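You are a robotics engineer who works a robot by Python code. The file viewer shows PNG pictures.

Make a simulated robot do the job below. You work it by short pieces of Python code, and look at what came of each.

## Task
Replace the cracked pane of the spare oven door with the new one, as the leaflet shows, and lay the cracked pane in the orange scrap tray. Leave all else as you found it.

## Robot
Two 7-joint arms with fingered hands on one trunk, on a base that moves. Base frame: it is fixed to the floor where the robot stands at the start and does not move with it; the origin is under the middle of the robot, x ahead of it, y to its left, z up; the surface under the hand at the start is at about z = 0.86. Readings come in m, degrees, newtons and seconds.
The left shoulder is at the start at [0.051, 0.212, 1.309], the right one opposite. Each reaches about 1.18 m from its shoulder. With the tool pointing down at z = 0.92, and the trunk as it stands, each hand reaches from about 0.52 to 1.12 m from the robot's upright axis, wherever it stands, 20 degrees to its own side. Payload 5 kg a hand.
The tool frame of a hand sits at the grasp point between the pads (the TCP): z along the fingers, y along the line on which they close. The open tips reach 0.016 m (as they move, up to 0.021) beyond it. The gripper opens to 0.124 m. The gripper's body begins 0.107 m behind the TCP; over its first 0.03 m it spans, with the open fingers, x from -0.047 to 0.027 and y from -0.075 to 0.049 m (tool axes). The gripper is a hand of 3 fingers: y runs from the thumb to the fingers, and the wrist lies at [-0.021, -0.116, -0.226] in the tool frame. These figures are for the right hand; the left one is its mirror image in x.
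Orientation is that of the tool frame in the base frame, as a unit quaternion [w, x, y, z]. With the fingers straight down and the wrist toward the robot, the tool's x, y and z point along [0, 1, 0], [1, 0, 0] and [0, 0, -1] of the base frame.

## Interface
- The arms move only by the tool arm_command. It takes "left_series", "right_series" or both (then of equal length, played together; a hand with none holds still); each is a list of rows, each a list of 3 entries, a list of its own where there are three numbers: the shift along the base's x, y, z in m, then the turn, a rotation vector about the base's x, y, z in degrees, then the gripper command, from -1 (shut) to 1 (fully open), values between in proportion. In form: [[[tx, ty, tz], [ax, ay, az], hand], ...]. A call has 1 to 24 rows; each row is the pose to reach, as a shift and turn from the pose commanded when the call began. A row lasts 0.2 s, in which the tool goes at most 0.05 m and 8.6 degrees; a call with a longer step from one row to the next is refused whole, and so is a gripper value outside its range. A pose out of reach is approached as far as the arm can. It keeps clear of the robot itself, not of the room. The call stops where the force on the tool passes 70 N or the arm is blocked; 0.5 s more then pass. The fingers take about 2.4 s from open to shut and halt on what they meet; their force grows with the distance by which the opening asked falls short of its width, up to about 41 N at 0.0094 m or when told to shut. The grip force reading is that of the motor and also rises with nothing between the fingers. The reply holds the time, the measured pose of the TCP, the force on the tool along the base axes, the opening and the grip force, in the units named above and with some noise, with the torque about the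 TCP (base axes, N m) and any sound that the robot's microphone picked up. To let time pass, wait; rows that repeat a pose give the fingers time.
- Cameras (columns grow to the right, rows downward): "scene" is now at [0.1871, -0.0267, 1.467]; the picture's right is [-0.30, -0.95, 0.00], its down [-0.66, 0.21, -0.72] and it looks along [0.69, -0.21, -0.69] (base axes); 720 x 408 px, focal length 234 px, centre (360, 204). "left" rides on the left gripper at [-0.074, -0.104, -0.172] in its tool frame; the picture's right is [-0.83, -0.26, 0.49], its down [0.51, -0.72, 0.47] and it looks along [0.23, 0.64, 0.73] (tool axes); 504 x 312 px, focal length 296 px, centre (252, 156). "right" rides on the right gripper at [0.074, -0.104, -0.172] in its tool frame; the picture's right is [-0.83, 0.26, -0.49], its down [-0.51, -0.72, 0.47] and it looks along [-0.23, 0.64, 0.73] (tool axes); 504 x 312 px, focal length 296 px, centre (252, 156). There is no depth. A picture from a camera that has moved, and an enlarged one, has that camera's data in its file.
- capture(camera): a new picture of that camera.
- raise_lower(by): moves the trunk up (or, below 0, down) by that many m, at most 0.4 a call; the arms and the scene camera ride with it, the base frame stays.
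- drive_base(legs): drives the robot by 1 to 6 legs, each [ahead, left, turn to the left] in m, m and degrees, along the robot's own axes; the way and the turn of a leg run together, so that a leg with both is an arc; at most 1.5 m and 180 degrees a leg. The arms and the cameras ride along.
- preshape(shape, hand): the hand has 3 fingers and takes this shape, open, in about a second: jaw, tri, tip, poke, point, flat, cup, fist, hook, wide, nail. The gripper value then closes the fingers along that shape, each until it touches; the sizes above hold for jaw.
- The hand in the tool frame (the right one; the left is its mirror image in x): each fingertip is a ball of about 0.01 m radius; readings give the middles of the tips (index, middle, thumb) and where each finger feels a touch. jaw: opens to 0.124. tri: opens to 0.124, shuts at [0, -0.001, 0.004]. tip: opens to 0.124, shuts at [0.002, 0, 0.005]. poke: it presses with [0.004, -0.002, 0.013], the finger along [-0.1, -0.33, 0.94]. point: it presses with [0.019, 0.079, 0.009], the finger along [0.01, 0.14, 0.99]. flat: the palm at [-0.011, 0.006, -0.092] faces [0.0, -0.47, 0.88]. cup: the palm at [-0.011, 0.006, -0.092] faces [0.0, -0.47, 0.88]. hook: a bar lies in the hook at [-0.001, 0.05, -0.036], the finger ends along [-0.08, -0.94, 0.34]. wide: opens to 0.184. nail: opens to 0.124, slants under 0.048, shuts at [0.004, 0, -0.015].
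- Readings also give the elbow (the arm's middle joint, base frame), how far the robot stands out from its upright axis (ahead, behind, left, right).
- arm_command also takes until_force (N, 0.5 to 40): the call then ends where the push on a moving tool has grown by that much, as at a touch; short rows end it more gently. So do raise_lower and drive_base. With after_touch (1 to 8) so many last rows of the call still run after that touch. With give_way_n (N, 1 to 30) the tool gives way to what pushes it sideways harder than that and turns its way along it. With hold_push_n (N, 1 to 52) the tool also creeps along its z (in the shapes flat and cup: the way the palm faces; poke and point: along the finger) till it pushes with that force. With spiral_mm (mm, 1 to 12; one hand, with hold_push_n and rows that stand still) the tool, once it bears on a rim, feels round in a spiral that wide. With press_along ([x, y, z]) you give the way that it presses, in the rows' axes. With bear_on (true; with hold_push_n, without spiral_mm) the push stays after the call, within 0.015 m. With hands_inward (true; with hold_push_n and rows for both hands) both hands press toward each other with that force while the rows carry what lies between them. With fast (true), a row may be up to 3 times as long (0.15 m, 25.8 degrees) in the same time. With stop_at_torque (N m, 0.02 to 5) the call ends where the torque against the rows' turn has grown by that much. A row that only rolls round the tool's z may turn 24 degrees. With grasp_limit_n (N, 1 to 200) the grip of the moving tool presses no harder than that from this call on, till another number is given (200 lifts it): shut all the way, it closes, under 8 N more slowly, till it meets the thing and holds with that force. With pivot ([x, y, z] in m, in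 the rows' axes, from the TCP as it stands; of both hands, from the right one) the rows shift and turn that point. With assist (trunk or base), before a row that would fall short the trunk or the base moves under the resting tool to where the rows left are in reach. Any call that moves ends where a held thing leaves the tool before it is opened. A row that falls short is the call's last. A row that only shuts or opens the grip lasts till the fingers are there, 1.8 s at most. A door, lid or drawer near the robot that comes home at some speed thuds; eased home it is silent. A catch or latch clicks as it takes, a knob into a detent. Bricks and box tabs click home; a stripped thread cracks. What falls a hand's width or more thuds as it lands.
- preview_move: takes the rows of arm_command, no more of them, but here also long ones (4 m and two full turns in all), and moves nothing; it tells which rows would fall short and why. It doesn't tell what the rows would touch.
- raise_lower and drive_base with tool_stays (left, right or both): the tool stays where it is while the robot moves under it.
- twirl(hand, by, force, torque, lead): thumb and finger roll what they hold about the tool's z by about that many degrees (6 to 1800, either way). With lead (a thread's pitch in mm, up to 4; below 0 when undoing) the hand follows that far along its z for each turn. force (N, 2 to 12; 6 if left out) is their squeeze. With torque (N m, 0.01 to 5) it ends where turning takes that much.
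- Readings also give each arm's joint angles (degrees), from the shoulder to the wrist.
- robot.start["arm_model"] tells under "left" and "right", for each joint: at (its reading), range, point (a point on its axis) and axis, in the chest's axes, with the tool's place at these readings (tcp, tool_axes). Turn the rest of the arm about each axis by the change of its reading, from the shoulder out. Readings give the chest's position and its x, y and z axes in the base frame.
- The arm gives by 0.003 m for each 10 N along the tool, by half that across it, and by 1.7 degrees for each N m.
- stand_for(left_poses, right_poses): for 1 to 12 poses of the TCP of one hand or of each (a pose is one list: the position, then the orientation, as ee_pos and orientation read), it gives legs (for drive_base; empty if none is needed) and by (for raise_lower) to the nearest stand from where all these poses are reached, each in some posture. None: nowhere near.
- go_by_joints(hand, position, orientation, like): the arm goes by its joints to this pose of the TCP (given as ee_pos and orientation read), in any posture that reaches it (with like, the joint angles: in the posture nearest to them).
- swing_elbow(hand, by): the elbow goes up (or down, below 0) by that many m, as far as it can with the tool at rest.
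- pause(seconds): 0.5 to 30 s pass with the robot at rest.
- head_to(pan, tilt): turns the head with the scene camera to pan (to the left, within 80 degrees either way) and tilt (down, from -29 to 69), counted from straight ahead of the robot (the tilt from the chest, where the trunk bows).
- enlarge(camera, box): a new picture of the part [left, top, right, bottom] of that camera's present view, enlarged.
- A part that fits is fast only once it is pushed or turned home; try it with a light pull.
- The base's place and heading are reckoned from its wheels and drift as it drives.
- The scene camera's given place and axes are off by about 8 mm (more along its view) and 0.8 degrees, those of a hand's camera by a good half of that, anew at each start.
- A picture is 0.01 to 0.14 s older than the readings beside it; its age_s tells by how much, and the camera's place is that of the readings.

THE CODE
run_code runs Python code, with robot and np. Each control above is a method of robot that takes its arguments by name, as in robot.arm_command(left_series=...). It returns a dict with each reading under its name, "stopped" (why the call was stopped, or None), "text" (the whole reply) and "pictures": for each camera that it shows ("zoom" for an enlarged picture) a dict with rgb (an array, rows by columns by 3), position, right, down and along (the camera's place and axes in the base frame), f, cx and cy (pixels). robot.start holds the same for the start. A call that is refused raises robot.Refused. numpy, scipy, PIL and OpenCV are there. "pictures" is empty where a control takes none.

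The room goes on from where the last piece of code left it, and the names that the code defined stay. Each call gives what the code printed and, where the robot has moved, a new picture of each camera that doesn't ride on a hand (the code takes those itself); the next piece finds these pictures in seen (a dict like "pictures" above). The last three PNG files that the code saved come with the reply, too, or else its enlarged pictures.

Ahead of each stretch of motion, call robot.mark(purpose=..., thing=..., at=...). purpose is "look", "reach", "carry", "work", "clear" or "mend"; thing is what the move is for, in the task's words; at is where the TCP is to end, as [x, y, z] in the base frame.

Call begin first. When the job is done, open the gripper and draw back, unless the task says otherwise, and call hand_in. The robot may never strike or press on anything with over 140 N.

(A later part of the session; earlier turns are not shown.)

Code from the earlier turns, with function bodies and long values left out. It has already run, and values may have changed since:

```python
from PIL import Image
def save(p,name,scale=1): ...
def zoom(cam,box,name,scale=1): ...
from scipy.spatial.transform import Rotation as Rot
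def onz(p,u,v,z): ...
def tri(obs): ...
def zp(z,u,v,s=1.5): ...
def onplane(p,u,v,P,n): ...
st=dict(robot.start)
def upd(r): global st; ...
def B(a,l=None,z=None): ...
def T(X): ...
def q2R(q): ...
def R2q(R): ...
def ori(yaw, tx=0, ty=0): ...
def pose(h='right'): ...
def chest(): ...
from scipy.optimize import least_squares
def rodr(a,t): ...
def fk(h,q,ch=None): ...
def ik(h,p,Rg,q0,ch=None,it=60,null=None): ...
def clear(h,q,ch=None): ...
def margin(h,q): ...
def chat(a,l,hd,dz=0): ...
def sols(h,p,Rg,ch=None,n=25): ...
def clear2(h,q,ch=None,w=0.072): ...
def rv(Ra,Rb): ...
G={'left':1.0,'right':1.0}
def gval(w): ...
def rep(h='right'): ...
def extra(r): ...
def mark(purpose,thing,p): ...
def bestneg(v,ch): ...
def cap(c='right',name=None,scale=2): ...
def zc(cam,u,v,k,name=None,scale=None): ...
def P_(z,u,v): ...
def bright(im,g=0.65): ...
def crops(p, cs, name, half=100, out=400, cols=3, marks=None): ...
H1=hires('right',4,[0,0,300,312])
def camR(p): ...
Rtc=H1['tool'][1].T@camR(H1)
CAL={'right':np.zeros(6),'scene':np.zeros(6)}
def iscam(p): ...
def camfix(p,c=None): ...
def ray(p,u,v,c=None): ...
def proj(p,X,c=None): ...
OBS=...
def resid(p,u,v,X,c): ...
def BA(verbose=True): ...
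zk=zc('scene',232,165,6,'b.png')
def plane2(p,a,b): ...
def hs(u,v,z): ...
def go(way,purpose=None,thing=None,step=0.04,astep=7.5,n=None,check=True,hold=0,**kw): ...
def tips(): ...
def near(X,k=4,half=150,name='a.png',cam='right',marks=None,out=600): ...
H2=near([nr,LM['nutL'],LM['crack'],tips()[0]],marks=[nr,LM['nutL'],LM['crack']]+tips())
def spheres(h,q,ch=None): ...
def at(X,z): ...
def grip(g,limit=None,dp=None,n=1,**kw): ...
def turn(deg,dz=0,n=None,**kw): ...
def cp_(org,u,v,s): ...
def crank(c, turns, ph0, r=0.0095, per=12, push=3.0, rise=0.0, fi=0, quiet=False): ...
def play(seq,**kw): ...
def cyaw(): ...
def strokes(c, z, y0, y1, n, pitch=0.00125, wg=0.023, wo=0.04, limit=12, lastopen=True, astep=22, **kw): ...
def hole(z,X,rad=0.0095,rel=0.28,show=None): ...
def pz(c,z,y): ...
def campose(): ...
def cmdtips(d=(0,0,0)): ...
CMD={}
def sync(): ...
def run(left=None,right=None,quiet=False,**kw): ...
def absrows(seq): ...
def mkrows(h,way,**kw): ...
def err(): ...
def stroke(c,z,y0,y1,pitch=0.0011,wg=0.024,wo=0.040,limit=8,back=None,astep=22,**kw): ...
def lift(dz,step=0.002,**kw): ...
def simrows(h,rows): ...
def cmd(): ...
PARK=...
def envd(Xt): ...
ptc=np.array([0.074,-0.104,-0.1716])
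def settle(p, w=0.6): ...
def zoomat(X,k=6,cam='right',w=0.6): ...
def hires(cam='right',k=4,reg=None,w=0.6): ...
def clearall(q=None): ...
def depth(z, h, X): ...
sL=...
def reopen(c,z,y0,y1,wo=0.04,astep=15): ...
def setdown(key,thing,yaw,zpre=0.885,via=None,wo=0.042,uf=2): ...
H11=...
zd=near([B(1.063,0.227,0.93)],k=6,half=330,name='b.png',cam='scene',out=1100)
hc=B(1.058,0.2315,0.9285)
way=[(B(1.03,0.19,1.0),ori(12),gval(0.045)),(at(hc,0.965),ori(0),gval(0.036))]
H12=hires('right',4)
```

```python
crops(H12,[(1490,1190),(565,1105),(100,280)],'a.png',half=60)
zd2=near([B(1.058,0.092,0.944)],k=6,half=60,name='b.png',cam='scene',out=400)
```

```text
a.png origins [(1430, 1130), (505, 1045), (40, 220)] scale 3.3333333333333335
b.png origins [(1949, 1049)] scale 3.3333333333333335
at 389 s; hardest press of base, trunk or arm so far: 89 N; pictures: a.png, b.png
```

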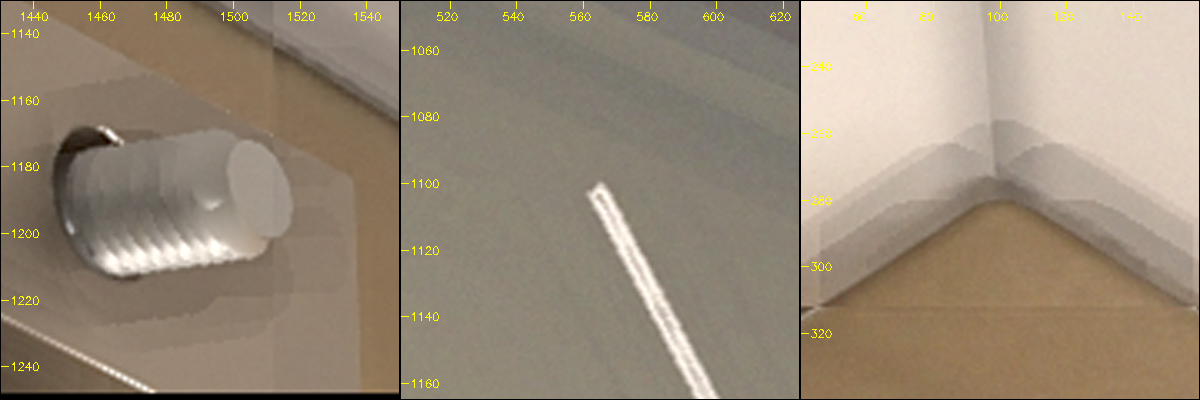

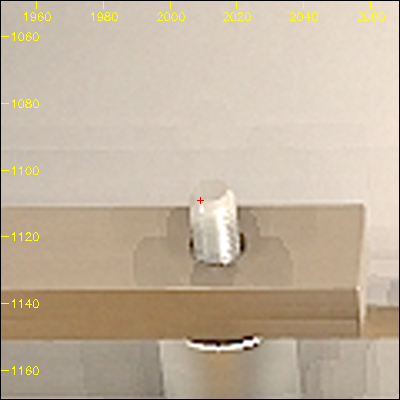

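```python
OBS['sR2']+=[(H12,1508,1186.5),(zd2,2013,1106)];OBS['sL2']+=[(H12,274,531)]
OBS['ctip2']=[(H12,564.5,1101),(H11,423,294),(zd,1452+396/1.6667,791+748/1.6667)]
OBS['tcorner']=[(H12,100,278),(H11,879,150),P_(zk,649,506)]
TT=[(H1,1066,740,[-0.0002,0.035,0.0046]),(H2,1064,743,[0.0003,0.0331,0.005]),(H12,1027,746,[0.008,0.0275,0.0046]),(H12,1128,800,[-0.016,0.028,0.0046])]
EQZ=[('nutR','nutL'),('nutR','sR2'),('sR2','sL2'),('fsNR','fsNL'),('nsNR','fsNR'),('nsFR','fsNR'),('crack','crack2'),('crack','ctip2')]
ZK={'tcorner':0.860}
def pkey(p): return tuple(np.round(p['position'],5))
def BA2(verbose=True):
    names=list(OBS);X0=np.concatenate([tri(OBS[n])[0] for n in names])
    pk=sorted({pkey(p) for n in names for p,u,v in OBS[n]});nP=len(pk);o1=12+6*nP
    pre=[(i,pk.index(pkey(p)),iscam(p),np.array(p['position']),camR(p),np.array([(u-p['cx'])/p['f'],(v-p['cy'])/p['f'],1])) for i,n in enumerate(names) for p,u,v in OBS[n]]
    def res(x,e):
        i,k,cam,o,R,d=e;c=(x[:6] if cam=='right' else x[6:12])+x[12+6*k:18+6*k]
        dd=R@(Rot.from_rotvec(c[3:]).apply(d));return np.cross(x[o1+3*i:o1+3*i+3]-o-R@c[:3],dd/np.linalg.norm(dd))
    def f(x):
        r=[x[:3]/0.004,x[3:6]/0.008,x[6:9]/0.008,x[9:12]/0.014,(x[12:o1].reshape(-1,6)/([0.0007]*3+[0.002]*3)).ravel()]
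        for e in pre: r.append(res(x,e)/(0.0003 if e[2]=='right' else 0.0007))
        for p,u,v,X in TT:
            d=Rtc@Rot.from_rotvec(x[3:6]).apply([(u-p['cx'])/p['f'],(v-p['cy'])/p['f'],1]);r.append(np.cross(np.array(X)-ptc-Rtc@x[:3],d/np.linalg.norm(d))/0.0006)
        zz=lambda n:x[o1+3*names.index(n)+2]
        r.append([(zz(a)-zz(b))/0.0003 for a,b in EQZ]+[(zz(a)-v)/0.001 for a,v in ZK.items()])
        return np.concatenate(r)
    s=least_squares(f,np.r_[CAL['right'],CAL['scene'],np.zeros(6*nP),X0],x_scale=0.001)
    CAL['right']=s.x[:6];CAL['scene']=s.x[6:12]
    sd=np.sqrt(np.diag(np.linalg.inv(s.jac.T@s.jac)))
    print('cal',(CAL['right'][:3]*1000).round(1),np.degrees(CAL['right'][3:]).round(2),(CAL['scene'][:3]*1000).round(1),np.degrees(CAL['scene'][3:]).round(2),'cost',round(s.cost,1),'sd',(sd[:3]*1000).round(1),np.degrees(sd[3:6]).round(2))
    L={n:s.x[o1+3*i:o1+3*i+3] for i,n in enumerate(names)}
    if verbose:
        for i,n in enumerate(names): print(n,T(L[n]),[round(1000*float(np.linalg.norm(res(s.x,e))),1) for e in pre if e[0]==i])
    return L
LM=BA2()
print('spacing',np.linalg.norm(LM['sR2']-LM['sL2']),np.linalg.norm(LM['nutR']-LM['nutL']))
print('H12 only',T(onz(H12,1508,1186.5,LM['sR2'][2])),T(onz(H12,274,531,LM['sR2'][2])))
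```

```text
cal [ 9.4  7.7 73.8] [ 0.08 -0.59  5.67] [-20.1 -58.2 182.7] [-3.82  0.12  3.62] cost 10524.9 sd [0.6 0.5 1.7] [0.13 0.16 0.19]
capR [0.9162 0.1139 0.9106] [1.9, 1.9]
nutR [1.0852 0.0899 0.938 ] [4.7, 2.2, 1.2, 0.2, 3.8, 2.9]
crack [1.0121 0.1703 0.9117] [2.5, 1.1, 6.7, 4.6, 4.4]
nsNR [0.8938 0.0719 0.8923] [1.4, 1.4]
nsFR [0.9326 0.0664 0.8923] [0.7, 0.7]
fsNR [1.0581 0.0481 0.8923] [2.0, 2.5, 3.7]
nutL [1.1143 0.3189 0.9384] [1.2, 0.9, 1.5, 0.9]
fsNL [1.1016 0.3736 0.8927] [0.8, 3.5]
hNR [1.0794 0.0718 0.923 ] [0.1, 0.7]
hFR [1.0988 0.0707 0.9207] [0.2, 0.9]
sR2 [1.062  0.0983 0.9379] [6.8, 5.3, 6.8, 1.7]
sL2 [1.0852 0.3193 0.9354] [8.1, 7.4, 7.8]
crack2 [1.0029 0.1723 0.9104] [2.4, 15.3]
ctip2 [1.0039 0.253  0.9158] [19.7, 21.3, 16.4]
tcorner [1.1692 0.4088 0.8554] [3.4, 3.2, 1.4]
spacing 0.22225012445582445 0.2309193509597428
H12 only [1.0675 0.1313 0.9379] [1.085  0.3303 0.9379]
at 389 s; hardest press of base, trunk or arm so far: 89 N; pictures: none, as the robot has not moved
```

```python
OBS['ctip2'][1]=(H11,698,398)
CAL['right']=np.zeros(6);CAL['scene']=np.zeros(6)
LM=BA2()
print('spacing',np.linalg.norm(LM['sR2']-LM['sL2']),np.linalg.norm(LM['nutR']-LM['nutL']))
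print('H12 only',T(onz(H12,1508,1186.5,LM['sR2'][2])),T(onz(H12,274,531,LM['sR2'][2])))
print('H11 only',T(onz(H11,1046,833,LM['sR2'][2])),T(onz(H11,829,111,LM['sR2'][2])))
```

```text
cal [-1.9 -2.4 -4.5] [-0.06  0.31  0.49] [ 1.3 -0.1 11.2] [-0.06  0.14  0.86] cost 10.5 sd [0.8 0.7 1.9] [0.13 0.16 0.19]
capR [0.8702 0.0986 0.9063] [0.1, 0.1]
nutR [1.0718 0.0857 0.9438] [0.1, 0.1, 0.6, 0.3, 0.1, 0.1]
crack [0.9851 0.1901 0.8841] [0.1, 0.1, 0.2, 0.1, 0.1]
nsNR [0.8481 0.0449 0.8928] [0.1, 0.1]
nsFR [0.8928 0.0421 0.8928] [0.1, 0.1]
fsNR [1.0419 0.0324 0.8928] [0.0, 0.1, 0.2]
nutL [1.0895 0.366  0.9438] [0.0, 0.2, 0.2, 0.0]
fsNL [1.0671 0.4209 0.8928] [0.0, 0.1]
hNR [1.0593 0.0616 0.9302] [0.1, 0.7]
hFR [1.0811 0.0605 0.9296] [0.0, 0.0]
sR2 [1.0601 0.0916 0.9438] [0.1, 0.5, 0.1, 0.1]
sL2 [1.0578 0.3718 0.9438] [0.2, 0.4, 0.2]
crack2 [0.9671 0.1894 0.8841] [0.0, 0.2]
ctip2 [1.0115 0.2797 0.8841] [0.1, 0.1, 0.2]
tcorner [1.1414 0.4666 0.8598] [0.2, 0.2, 0.1]
spacing 0.2802009835114647 0.28079091417969343
H12 only [1.0607 0.0917 0.9438] [1.0584 0.3718 0.9438]
H11 only [1.0591 0.0922 0.9438] [1.0563 0.3722 0.9438]
at 389 s; hardest press of base, trunk or arm so far: 89 N; pictures: none, as the robot has not moved
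```

```python
def dframe(sr,sl):
    c=(sr+sl)/2;d=T(sl-sr);return c,float(np.degrees(np.arctan2(-d[0],d[1])))
hc,yd=dframe(B(1.0603,0.0917,0.9438),B(1.058,0.3718,0.9438));print(T(hc),yd)
hc=at(hc,0.9285)+ori(yd)@np.array([0,0.0005,0])
go([(hc,ori(yd),gval(0.034))],'reach','handle',step=0.012)
mark('carry','handle',hc+[0,0,0.03])
grip(-1,20,n=2);print(st['right_fingertips'])
H13=hires('right',4,[30,80,440,312]);Image.fromarray(bright(H13['rgb'])).resize((1512,936)).save('a.png')
lift(0.02,step=0.003,until_force=6)
H14=hires('right',4,[30,80,440,312]);Image.fromarray(bright(H14['rgb'])).resize((1512,936)).save('b.png')
```

```text
[1.0592 0.2318 0.9438] 0.47046530232009165
right t 390.7 T [1.0608 0.2323 0.9285] yaw 0.82 z [ 0.001 -0.008 -1.   ] F [ 0.3 -0.8  0.7] M [0.02 0.01 0.01] w 0.0366 gf 0.1 q [106.3, 21.1, -106.2, 83.1, 50.5, -71.2, 93.3] clr (0.023, 'hand', 'wall') stop None
right t 393.0 T [1.0606 0.2318 0.9289] yaw 0.82 z [ 0.001 -0.008 -1.   ] F [0.2 0.9 0.1] M [-0.05 -0.01  0.06] w 0.0192 gf 20.3 q [106.3, 21.2, -106.1, 83.3, 50.5, -71.2, 93.3] clr (0.024, 'hand', 'wall') stop None
  extra {'right_mean force': [0.05, 0.18, 0.11], 'right_touch': [[0.0092, 0.0114, 0.0043], [-0.0146, 0.0111, 0.0035], [0.0006, -0.0107, 0.0029]]}
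[[0.0081, 0.0188, 0.0042], [-0.014, 0.0177, 0.004], [0.0001, -0.019, 0.0029]]
right t 394.9 T [1.0593 0.2314 0.9484] yaw 0.82 z [ 0.001 -0.008 -1.   ] F [-0.3 -0.2 -1.2] M [-0.01  0.04  0.  ] w 0.0191 gf 20.6 q [107.4, 21.7, -105.1, 84.3, 51.4, -72.5, 92.6] clr (0.024, 'hand', 'wall') stop None
  extra {'right_touch': [[0.0096, 0.0108, 0.0038], [-0.0159, 0.0108, 0.0039], [0.0003, -0.0122, 0.0027]]}
at 395 s; hardest press of base, trunk or arm so far: 89 N; pictures: scene, a.png, b.png
```

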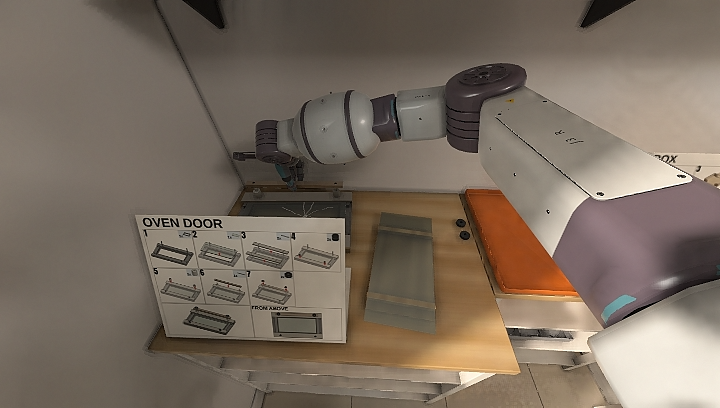

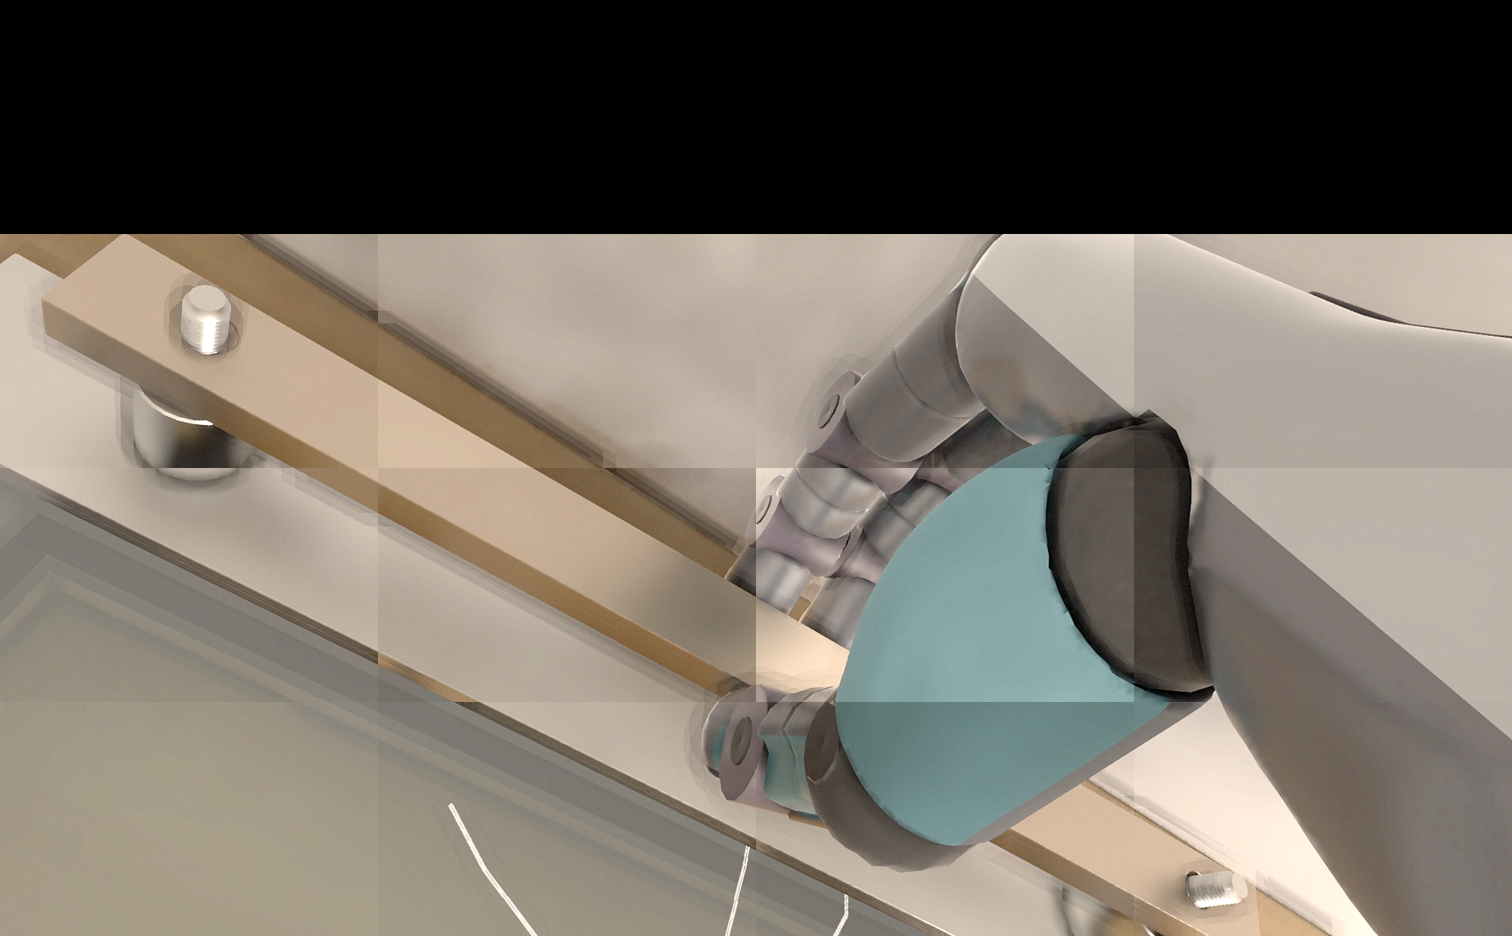

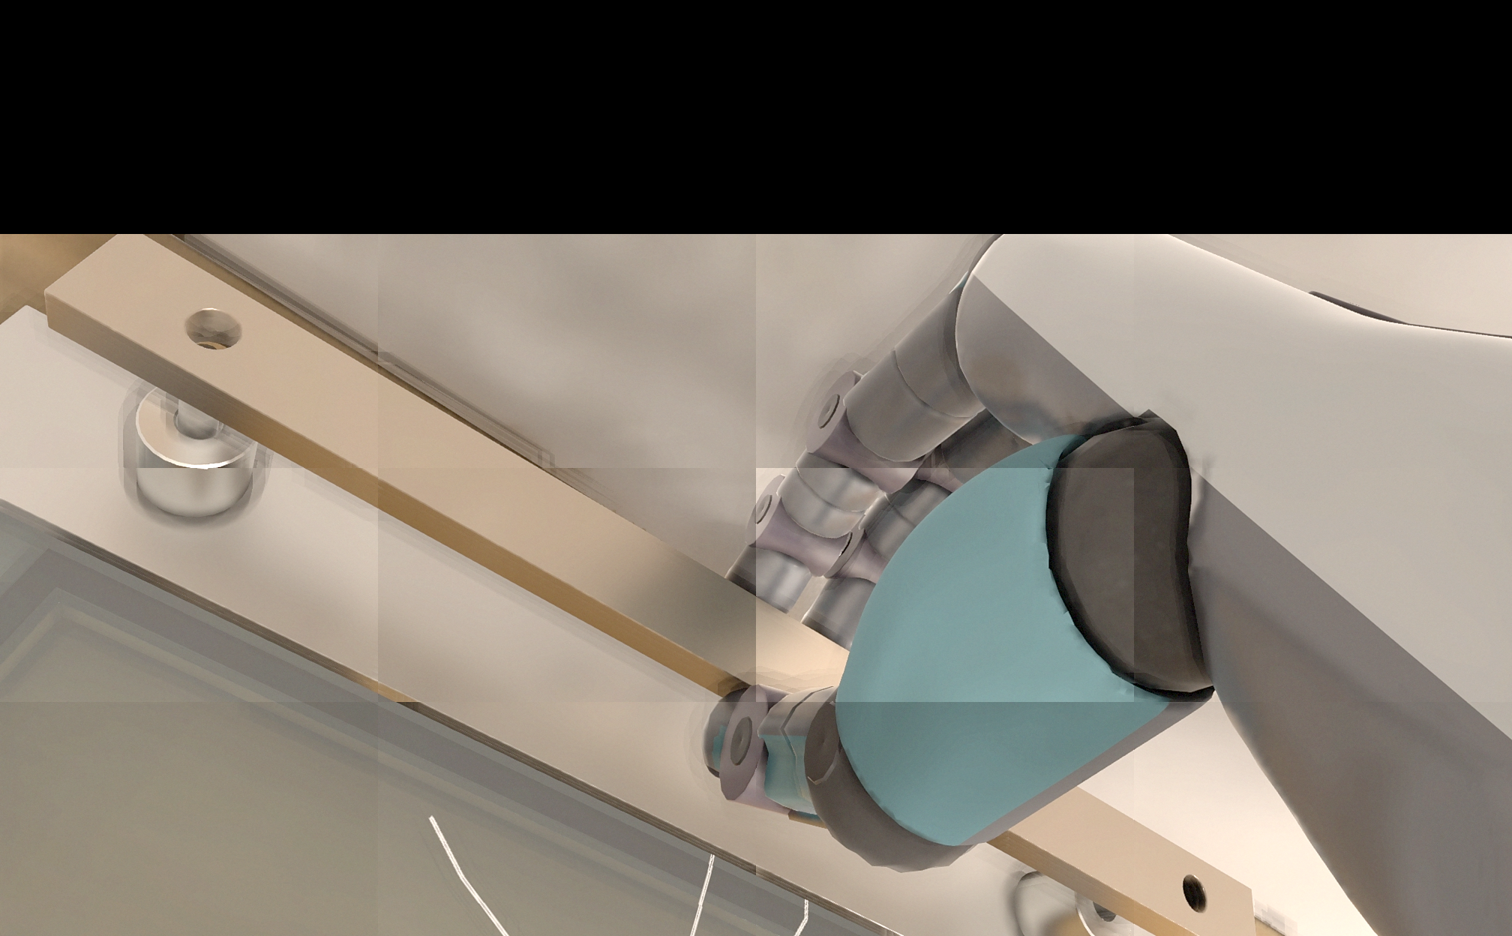

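```python
PARK['handle']=B(1.045,-0.185,0)
def fixR(w=0.7):
    # pull the believed commanded orientation toward the measured one
    R=Rot.from_matrix([pose()[1],campose()[1]]).mean().as_matrix();p,Rc=CMD['right']
    CMD['right']=(p,Rot.from_rotvec(np.radians(rv(Rc,R))*w).as_matrix()@Rc)
lift(0.014,step=0.005,until_force=5)
if not st['stopped']:
    fixR()
    P=PARK['handle']
    go([(cmd()+B(-0.008,-0.02,0.015),None,None),(at(P,0.975),ori(-2),None),(at(P,0.888),ori(-2),None)],'carry','handle',step=0.04)
    lift(-0.02,step=0.003,until_force=2)
    mark('clear','handle',cmd()+[0,0,0.05]);grip(gval(0.036))
    go([(cmd()+[0,0,0.045],None,None)],step=0.025)
    H15=hires('right',4);Image.fromarray(bright(H15['rgb'])).resize((1512,936)).save('a.png')
```

```text
right t 396.0 T [1.0598 0.2327 0.9639] yaw 0.82 z [ 0.001 -0.008 -1.   ] F [-1.  -0.2 -1.6] M [-0.02 -0.03  0.  ] w 0.0191 gf 20.2 q [108.5, 21.8, -105.0, 84.7, 52.5, -73.0, 92.2] clr (0.024, 'hand', 'wall') stop None
  extra {'right_touch': [[0.0084, 0.0106, 0.0045], [-0.0168, 0.0109, 0.0038], [-0.0002, -0.0105, 0.0033]]}
right t 399.4 T [ 1.0457 -0.1874  0.8885] yaw -2.18 z [-0.004  0.001 -1.   ] F [-0.6  0.1 -1. ] M [-0.03  0.05  0.03] w 0.0193 gf 20.0 q [107.0, 66.5, -113.5, 108.7, 40.1, -56.8, 85.7] clr (0.023, 'hand', 'wall') stop None
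  extra {'right_touch': [[0.0093, 0.0112, 0.0033], [-0.0148, 0.0112, 0.0035], [0.0, -0.0115, 0.0034]]}
right t 401.2 T [ 1.0453 -0.1856  0.8767] yaw -2.18 z [-0.003  0.003 -1.   ] F [0.8 0.7 0.1] M [ 0.02 -0.06  0.  ] w 0.0179 gf 20.3 q [105.6, 65.9, -113.3, 108.1, 38.9, -56.3, 86.8] clr (0.024, 'hand', 'wall') stop stopped in row 6 (right hand): the force on the tool changed by as much as was asked; the commanded pose now lies on the row's line, as far along as the tool got
  extra {'right_touch': [[0.009, 0.0119, 0.0059], [-0.0158, 0.0097, 0.0046], [0.0002, -0.0106, 0.0036]], 'stopped in row 6 (right hand)': "the force on the tool changed by as much as was asked; the commanded pose now lies on the row's line, as far along as the tool got"}
right t 402.9 T [ 1.0456 -0.1856  0.8768] yaw -2.18 z [-0.006  0.002 -1.   ] F [0.3 0.2 0.8] M [-0.01  0.02  0.02] w 0.0386 gf 0.1 q [105.6, 65.9, -113.3, 108.1, 38.9, -56.4, 86.7] clr (0.024, 'hand', 'wall') stop None
  extra {'right_mean force': [-0.3, 0.07, 0.2]}
right t 403.8 T [ 1.046  -0.1857  0.9217] yaw -2.18 z [-0.003  0.003 -1.   ] F [-0.4  0.  -0.1] M [-0.03 -0.    0.  ] w 0.038 gf 0.0 q [108.3, 67.8, -110.9, 110.5, 42.8, -59.5, 82.9] clr (0.024, 'hand', 'wall') stop None
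at 404 s; hardest press of base, trunk or arm so far: 89 N; pictures: scene, a.png
```

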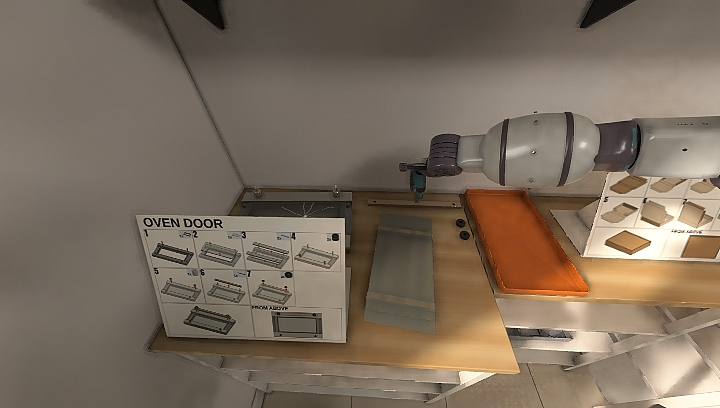

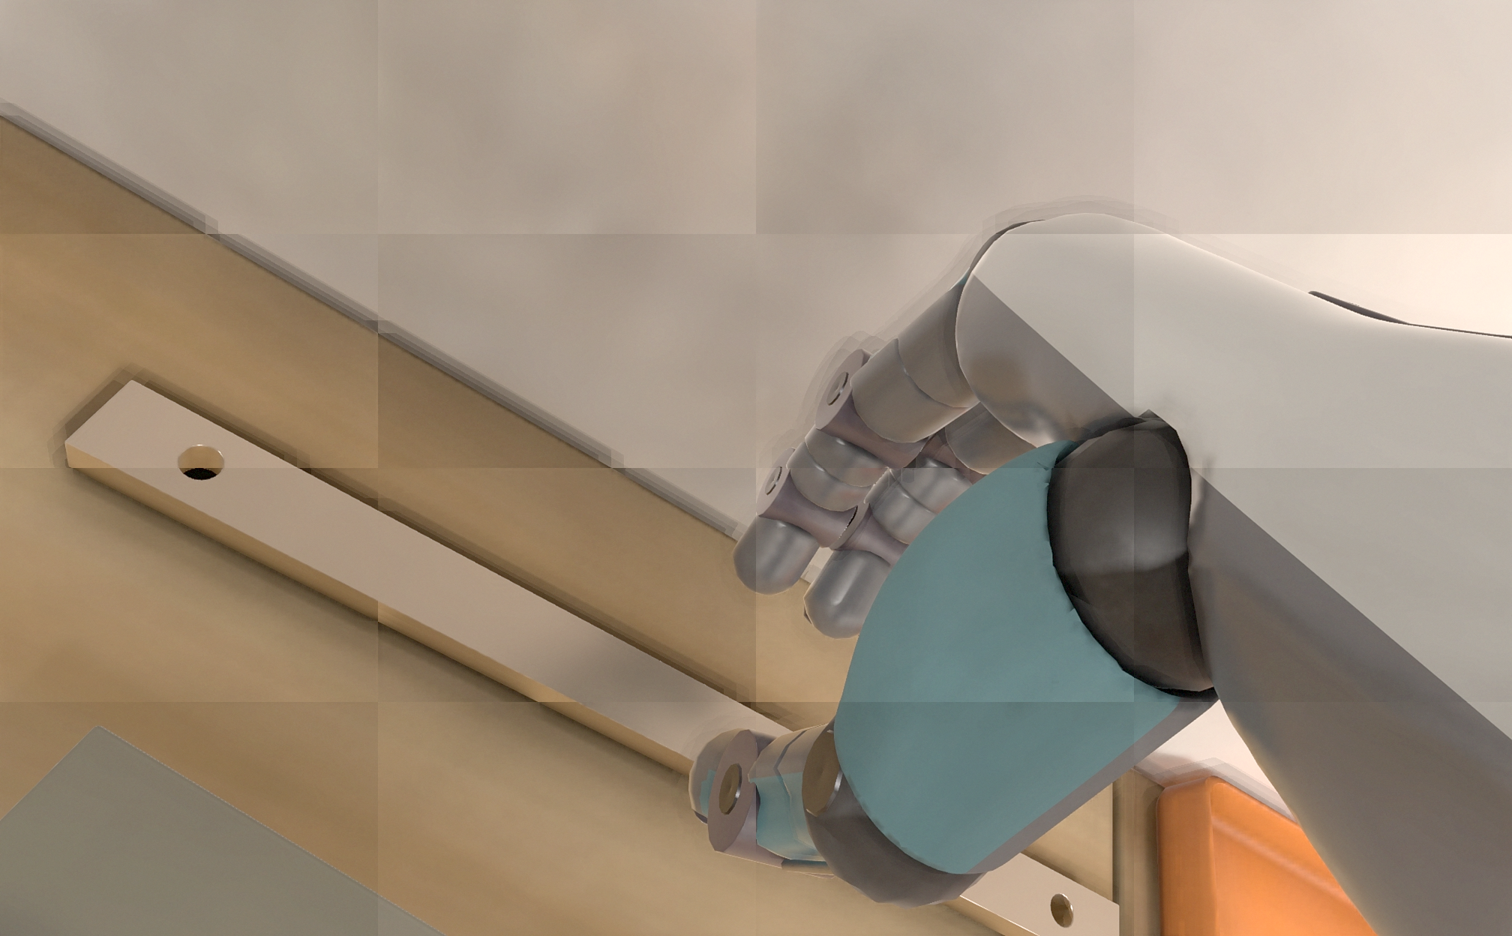

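```python
SR=B(1.0603,0.0917,0.9438);SL=B(1.058,0.3718,0.9438)
OFFJ=np.array([-0.004,0.001,0])
def pj(c,z,y,off=OFFJ): return at(c,z)-ori(y)@off
def take_spacer(S,thing,y,via):
    r=go(via+[(pj(S,0.972,y),ori(y),gval(0.04)),(pj(S,0.915,y),ori(y),gval(0.038))],'reach',thing,step=0.035,check=0.004)
    if r is None: return False
    mark('carry',thing,cmd()+[0,0,0.06]);grip(-1,12,n=2);print(st['right_fingertips'])
    H=near([at(S,0.92)],k=4,half=200,out=600,name='a.png',marks=[at(S,0.918),S])
    lift(0.056,step=0.006,until_force=5)
    return not st['stopped']
if take_spacer(SR,'right spacer',30,[(B(1.04,-0.1,0.975),ori(10),gval(0.04))]):
    H16=near([pose()[0]],k=4,half=200,out=600,name='b.png')
    setdown('spR','right spacer',60,zpre=0.895,via=[(cmd()+B(-0.02,-0.04,0.01),None,None)],wo=0.04)
```

```text
right t 407.2 T [1.0582 0.0929 0.9151] yaw 30.13 z [ 0.006 -0.001 -1.   ] F [-0.1  0.7 -0.5] M [ 0.04 -0.    0.04] w 0.0391 gf 0.0 q [106.8, 41.8, -109.0, 96.5, 50.6, -47.6, 64.0] clr (0.023, 'hand', 'wall') stop None
right t 409.1 T [1.0586 0.093  0.915 ] yaw 30.13 z [ 0.004  0.    -1.   ] F [ 1.6 -0.5 -0.1] M [-0.04 -0.01 -0.02] w 0.0155 gf 9.1 q [106.8, 41.8, -109.0, 96.5, 50.6, -47.6, 64.0] clr (0.023, 'hand', 'wall') stop None
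  extra {'right_mean force': [0.5, 0.17, 0.09], 'right_touch': [[0.004, 0.0097, 0.0049], [-0.0091, 0.0111, 0.0048], [-0.0007, -0.0104, 0.004]]}
[[0.0092, 0.0153, 0.0046], [-0.0157, 0.016, 0.0052], [0.0001, -0.0177, 0.0032]]
a.png origins [(869, 673)] scale 1.5
right t 411.8 T [1.0583 0.0952 0.9706] yaw 30.13 z [ 0.006 -0.001 -1.   ] F [ 1.  -0.3 -0.3] M [-0.01  0.02  0.  ] w 0.0141 gf 11.8 q [111.7, 42.6, -109.0, 98.7, 55.5, -50.1, 61.9] clr (0.023, 'hand', 'wall') stop None
  extra {'right_touch': [[0.0038, 0.01, 0.0054], [-0.0093, 0.0105, 0.0046], [-0.0008, -0.0077, 0.0033]]}
b.png origins [(838, 675)] scale 1.5
right t 414.9 T [ 0.8561 -0.3264  0.8933] yaw 60.09 z [ 0.005  0.003 -1.   ] F [-0.5  0.6 -0.7] M [ 0.02  0.01 -0.01] w 0.0141 gf 12.0 q [111.0, 98.9, -116.8, 119.3, 96.0, -33.4, -30.7] clr (0.106, 'hand', 'table') stop None
  extra {'right_touch': [[0.0044, 0.0103, 0.0051], [-0.0103, 0.0103, 0.0052], [0.0002, -0.0089, 0.0035]]}
right t 416.6 T [ 0.8548 -0.3259  0.8828] yaw 60.09 z [ 0.005  0.003 -1.   ] F [ 0.2  0.7 -0.1] M [ 0.03  0.04 -0.01] w 0.0143 gf 12.0 q [109.8, 98.1, -117.4, 118.8, 95.6, -31.6, -30.8] clr (0.093, 'hand', 'table') stop stopped in row 6 (right hand): the force on the tool changed by as much as was asked; the commanded pose now lies on the row's line, as far along as the tool got
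  extra {'right_touch': [[0.004, 0.009, 0.0051], [-0.0102, 0.0111, 0.0042], [-0.0003, -0.01, 0.0031]], 'stopped in row 6 (right hand)': "the force on the tool changed by as much as was asked; the commanded pose now lies on the row's line, as far along as the tool got"}
at 418 s; hardest press of base, trunk or arm so far: 89 N; pictures: scene, a.png, b.png
```

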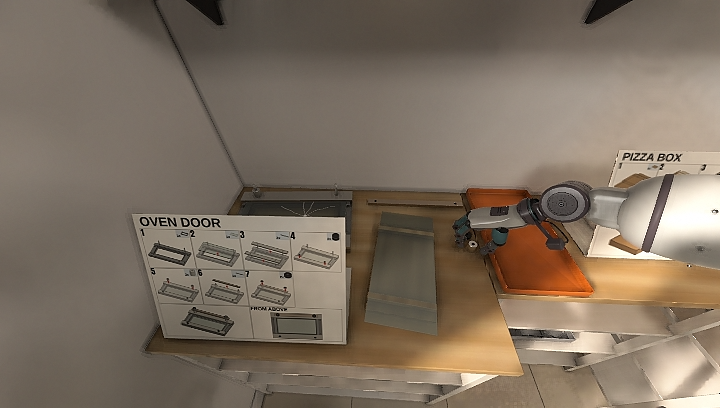

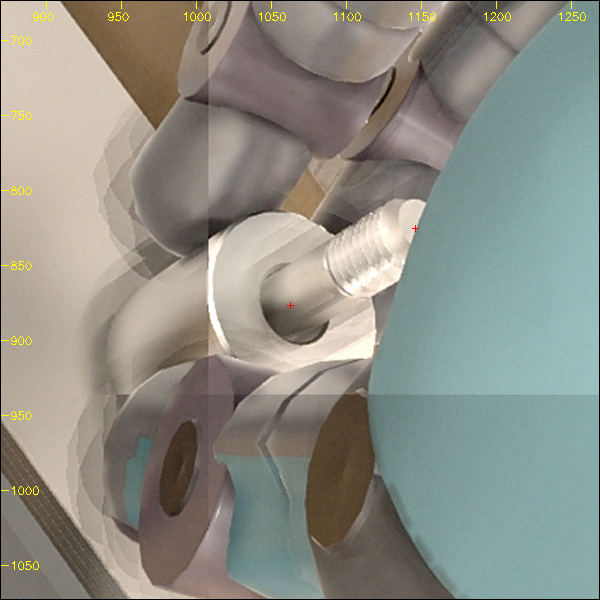

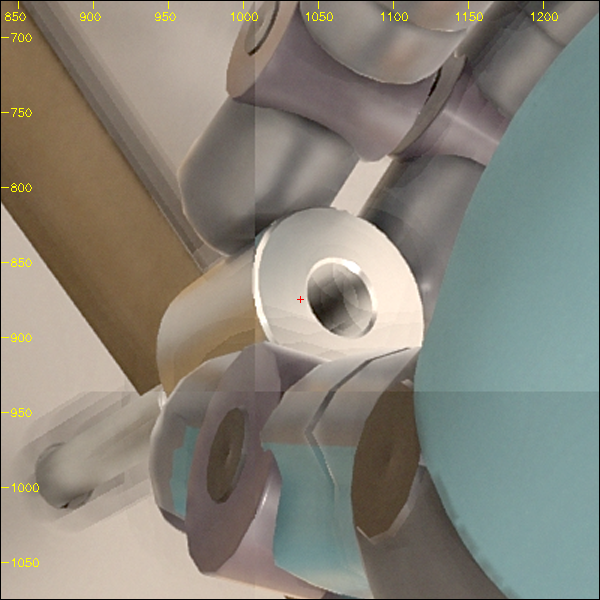

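```python
if take_spacer(SL,'left spacer',30,[(cmd()+[0,0,0.06],None,None),(B(1.0,-0.1,0.99),ori(45),None),(B(1.04,0.3,0.985),ori(32),None)]):
    H17=near([pose()[0]],k=4,half=200,out=600,name='b.png')
    setdown('spL','left spacer',60,zpre=0.892,via=[(cmd()+B(-0.02,-0.04,0.015),None,None),(B(1.0,-0.1,0.99),ori(45),None)],wo=0.04)
```

```text
right t 424.2 T [1.0542 0.3738 0.9172] yaw 30.04 z [-0.003 -0.005 -1.   ] F [ 0.4 -1.   0.5] M [ 0.02  0.01 -0.01] w 0.0385 gf 0.0 q [103.9, 10.2, -102.1, 67.7, 56.2, -53.9, 62.2] clr (0.035, 'hand', 'wall') stop None
right t 426.3 T [1.0548 0.3752 0.9152] yaw 30.04 z [-0.003 -0.005 -1.   ] F [ 1.2 -0.1  1. ] M [ 0.02 -0.01  0.02] w 0.0118 gf 7.8 q [103.9, 10.2, -102.1, 67.7, 56.2, -53.9, 62.2] clr (0.034, 'hand', 'wall') stop None
  extra {'right_mean force': [0.64, 0.53, 0.06], 'right_touch': [[0.0042, 0.0089, 0.0042], [-0.0103, 0.0124, 0.0047], [-0.0009, -0.0086, 0.0036]]}
[[0.009, 0.0151, 0.0056], [-0.0144, 0.0182, 0.0047], [0.0005, -0.0166, 0.0039]]
a.png origins [(871, 674)] scale 1.5
right t 429.0 T [1.0556 0.3755 0.9709] yaw 30.04 z [-0.004 -0.005 -1.   ] F [ 0.1  0.2 -1.1] M [-0.    0.01  0.03] w 0.0134 gf 8.0 q [107.9, 11.0, -101.1, 69.9, 59.7, -56.7, 60.9] clr (0.035, 'hand', 'wall') stop None
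  extra {'right_touch': [[0.0039, 0.0092, 0.0055], [-0.0112, 0.0108, 0.0052], [0.0002, -0.009, 0.0025]]}
b.png origins [(837, 674)] scale 1.5
right t 434.0 T [ 0.8085 -0.3208  0.8913] yaw 60.2 z [-0.004 -0.001 -1.   ] F [ 0.2 -0.1  0.2] M [ 0.02  0.02 -0.02] w 0.0152 gf 8.5 q [111.1, 102.9, -119.0, 125.0, 89.9, -33.4, -26.5] clr (0.102, 'hand', 'table') stop None
  extra {'right_touch': [[0.0041, 0.0078, 0.0047], [-0.0113, 0.0121, 0.0041], [-0.0006, -0.0095, 0.0029]]}
right t 435.5 T [ 0.8093 -0.3217  0.8832] yaw 60.2 z [-0.002 -0.002 -1.   ] F [-0.1 -0.1  2.7] M [0.01 0.   0.02] w 0.0119 gf 9.7 q [110.3, 102.3, -119.5, 124.5, 89.6, -32.1, -26.6] clr (0.094, 'hand', 'table') stop stopped in row 5 (right hand): the force on the tool changed by as much as was asked; the commanded pose now lies on the row's line, as far along as the tool got
  extra {'right_touch': [[0.0045, 0.0079, 0.0056], [-0.0106, 0.0117, 0.0052], [-0.0011, -0.0088, 0.0041]], 'stopped in row 5 (right hand)': "the force on the tool changed by as much as was asked; the commanded pose now lies on the row's line, as far along as the tool got"}
at 438 s; hardest press of base, trunk or arm so far: 89 N; pictures: scene, a.png, b.png
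```

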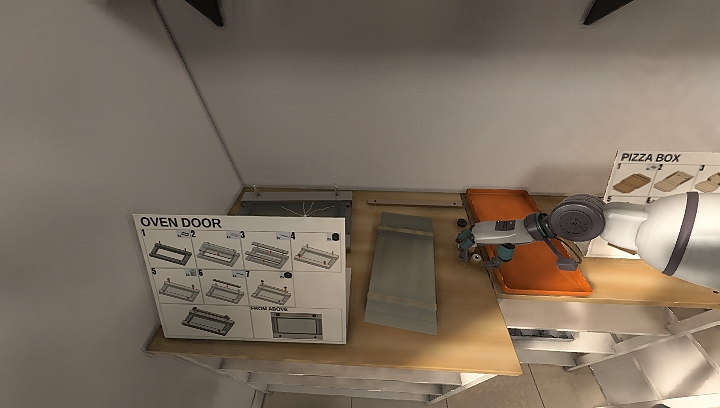

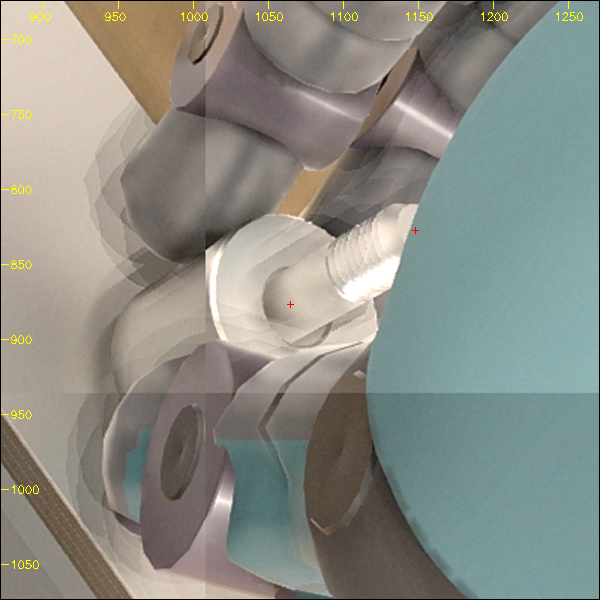

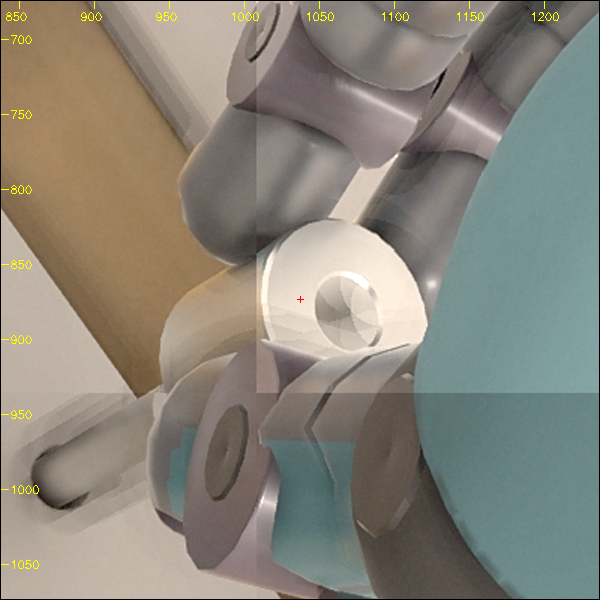

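```python
CR=B(0.8588,0.090,0.9063);CL=B(0.8565,0.370,0.9063)
print('capR',T(onz(H11,153,1005,0.9063)),'capL',T(onz(H11,157,52,0.9063)))
def clr_at(p,R,j3s=(-90,-105,-120),seed=None):
    out=[]
    for j3 in j3s:
        q=np.array(seed if seed is not None else [105,20,j3,75,100,-40,-30],float);q[2]=j3
        for it in range(4):
            q[2]=j3;q,e=ik('right',p,R,q)
        c=clearall(q);out.append((np.round(q).astype(int).tolist(),round(e,3),c['leaf'],c['shelf'][0],c['wall'][0]))
    return out
for nm,C in(('R',CR),('L',CL)):
    for y in(90,120,150,180):
        print(nm,y);[print('    ',o) for o in clr_at(at(C,0.895),ori(y),seed=[105,20,-100,75,100+(y-90)*0.4,-40-(y-90)*0.5,-30-(y-90)])]
```

```text
capR [0.8576 0.0898 0.9063] capL [0.8546 0.3689 0.9063]
R 90
     ([92, 51, -92, 112, 81, -43, -12], np.float64(0.0), (0.046, 'cam'), 0.193, 0.188)
     ([103, 50, -106, 112, 84, -35, -10], np.float64(0.0), (0.046, 'cam'), 0.137, 0.188)
     ([114, 47, -120, 112, 89, -27, -9], np.float64(0.0), (0.046, 'cam'), 0.08, 0.188)
R 120
     ([93, 47, -91, 102, 106, -55, -56], np.float64(0.0), (0.105, 'cam'), 0.188, 0.136)
     ([103, 46, -105, 102, 114, -48, -59], np.float64(0.0), (0.105, 'cam'), 0.133, 0.136)
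     ([113, 43, -118, 102, 123, -41, -64], np.float64(0.0), (0.105, 'cam'), 0.08, 0.137)
R 150
     ([94, 40, -91, 94, 115, -73, -84], np.float64(0.0), (0.114, 'hand'), 0.184, 0.104)
     ([104, 39, -105, 94, 123, -66, -89], np.float64(0.0), (0.114, 'hand'), 0.127, 0.104)
     ([113, 36, -118, 94, 133, -59, -94], np.float64(0.0), (0.114, 'hand'), 0.072, 0.105)
R 180
     ([96, 33, -92, 88, 114, -90, -107], np.float64(0.0), (0.109, 'hand'), 0.182, 0.101)
     ([105, 31, -106, 88, 123, -82, -112], np.float64(0.0), (0.109, 'hand'), 0.122, 0.101)
     ([114, 28, -120, 88, 132, -75, -117], np.float64(0.0), (0.109, 'hand'), 0.064, 0.102)
L 90
     ([95, 18, -93, 87, 77, -45, -1], np.float64(0.0), (0.025, 'cam'), 0.197, 0.19)
     ([105, 17, -106, 87, 85, -35, 1], np.float64(0.0), (0.025, 'cam'), 0.128, 0.185)
     ([113, 13, -119, 87, 95, -25, 1], np.float64(0.0), (0.025, 'cam'), 0.065, 0.186)
L 120
     ([95, 14, -92, 75, 105, -54, -50], np.float64(0.0), (0.053, 'fore'), 0.196, 0.147)
     ([103, 13, -104, 75, 118, -47, -53], np.float64(0.0), (0.068, 'fore'), 0.141, 0.148)
     ([110, 11, -115, 75, 131, -41, -59], np.float64(0.0), (0.078, 'fore'), 0.094, 0.148)
L 150
     ([96, 6, -92, 60, 117, -74, -84], np.float64(0.0), (0.061, 'fore'), 0.194, 0.116)
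     ([103, 5, -104, 60, 130, -68, -88], np.float64(0.0), (0.073, 'fore'), 0.148, 0.116)
     ([109, 3, -116, 60, 144, -63, -94], np.float64(0.0), (0.083, 'fore'), 0.107, 0.117)
L 180
     ([97, -4, -93, 45, 116, -94, -112], np.float64(0.0), (0.018, 'upper'), 0.186, 0.113)
     ([102, -5, -106, 45, 130, -89, -116], np.float64(0.0), (0.049, 'upper'), 0.163, 0.114)
     ([107, -7, -119, 45, 143, -85, -120], np.float64(0.0), (0.064, 'fore'), 0.134, 0.114)
at 438 s; hardest press of base, trunk or arm so far: 89 N; pictures: none, as the robot has not moved
```

```python
mark('reach','right cap',at(CR,0.93))
go([(cmd()+[0,0,0.045],None,None),(B(0.86,-0.2,0.98),ori(80),None)],step=0.035)
upd(robot.preshape(shape='nail',hand='right'));G['right']=1.0
go([(B(0.865,0.04,0.97),ori(112),gval(0.05)),(at(CR,0.935),ori(115),gval(0.036))],step=0.03,hold=2);print(st['right_fingertips'],clearall())
H18=hires('right',4);Image.fromarray(bright(H18['rgb'])).resize((1512,936)).save('a.png')
crops(H18,[proj(H18,CR)],'b.png',half=250,out=900,cols=1,marks=[proj(H18,x) for x in [CR]+tips()])
```

```text
right t 439.4 T [ 0.8602 -0.2001  0.9797] yaw 79.99 z [-0.    -0.006 -1.   ] F [-0.2  0.3  0.7] M [-0.03 -0.    0.03] w 0.0398 gf 0.0 q [112.4, 87.0, -107.2, 122.2, 102.6, -45.4, -34.7] clr (0.17, 'fore', 'shelf') stop None
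right t 443.7 T [0.8591 0.0898 0.9354] yaw 115.08 z [-0.001  0.002 -1.   ] F [0.9 0.5 0. ] M [ 0.02  0.   -0.01] w 0.0363 gf 0.0 q [108.0, 47.1, -106.9, 105.7, 113.8, -45.5, -52.0] clr (0.087, 'cam', 'leaf') stop None
  extra {'right_mean force': [-0.04, -0.27, -0.02]}
[[0.004, 0.0277, -0.0137], [-0.0137, -0.0037, -0.0578], [0.0036, -0.0292, -0.0158]] {'leaf': (0.087, 'cam'), 'wall': (0.143, 'wrist'), 'lwall': (0.33, 'hand'), 'shelf': (0.105, 'upper'), 'table': (0.147, 'hand')}
b.png origins [(714, 673)] scale 1.8
at 444 s; hardest press of base, trunk or arm so far: 89 N; pictures: scene, a.png, b.png
```

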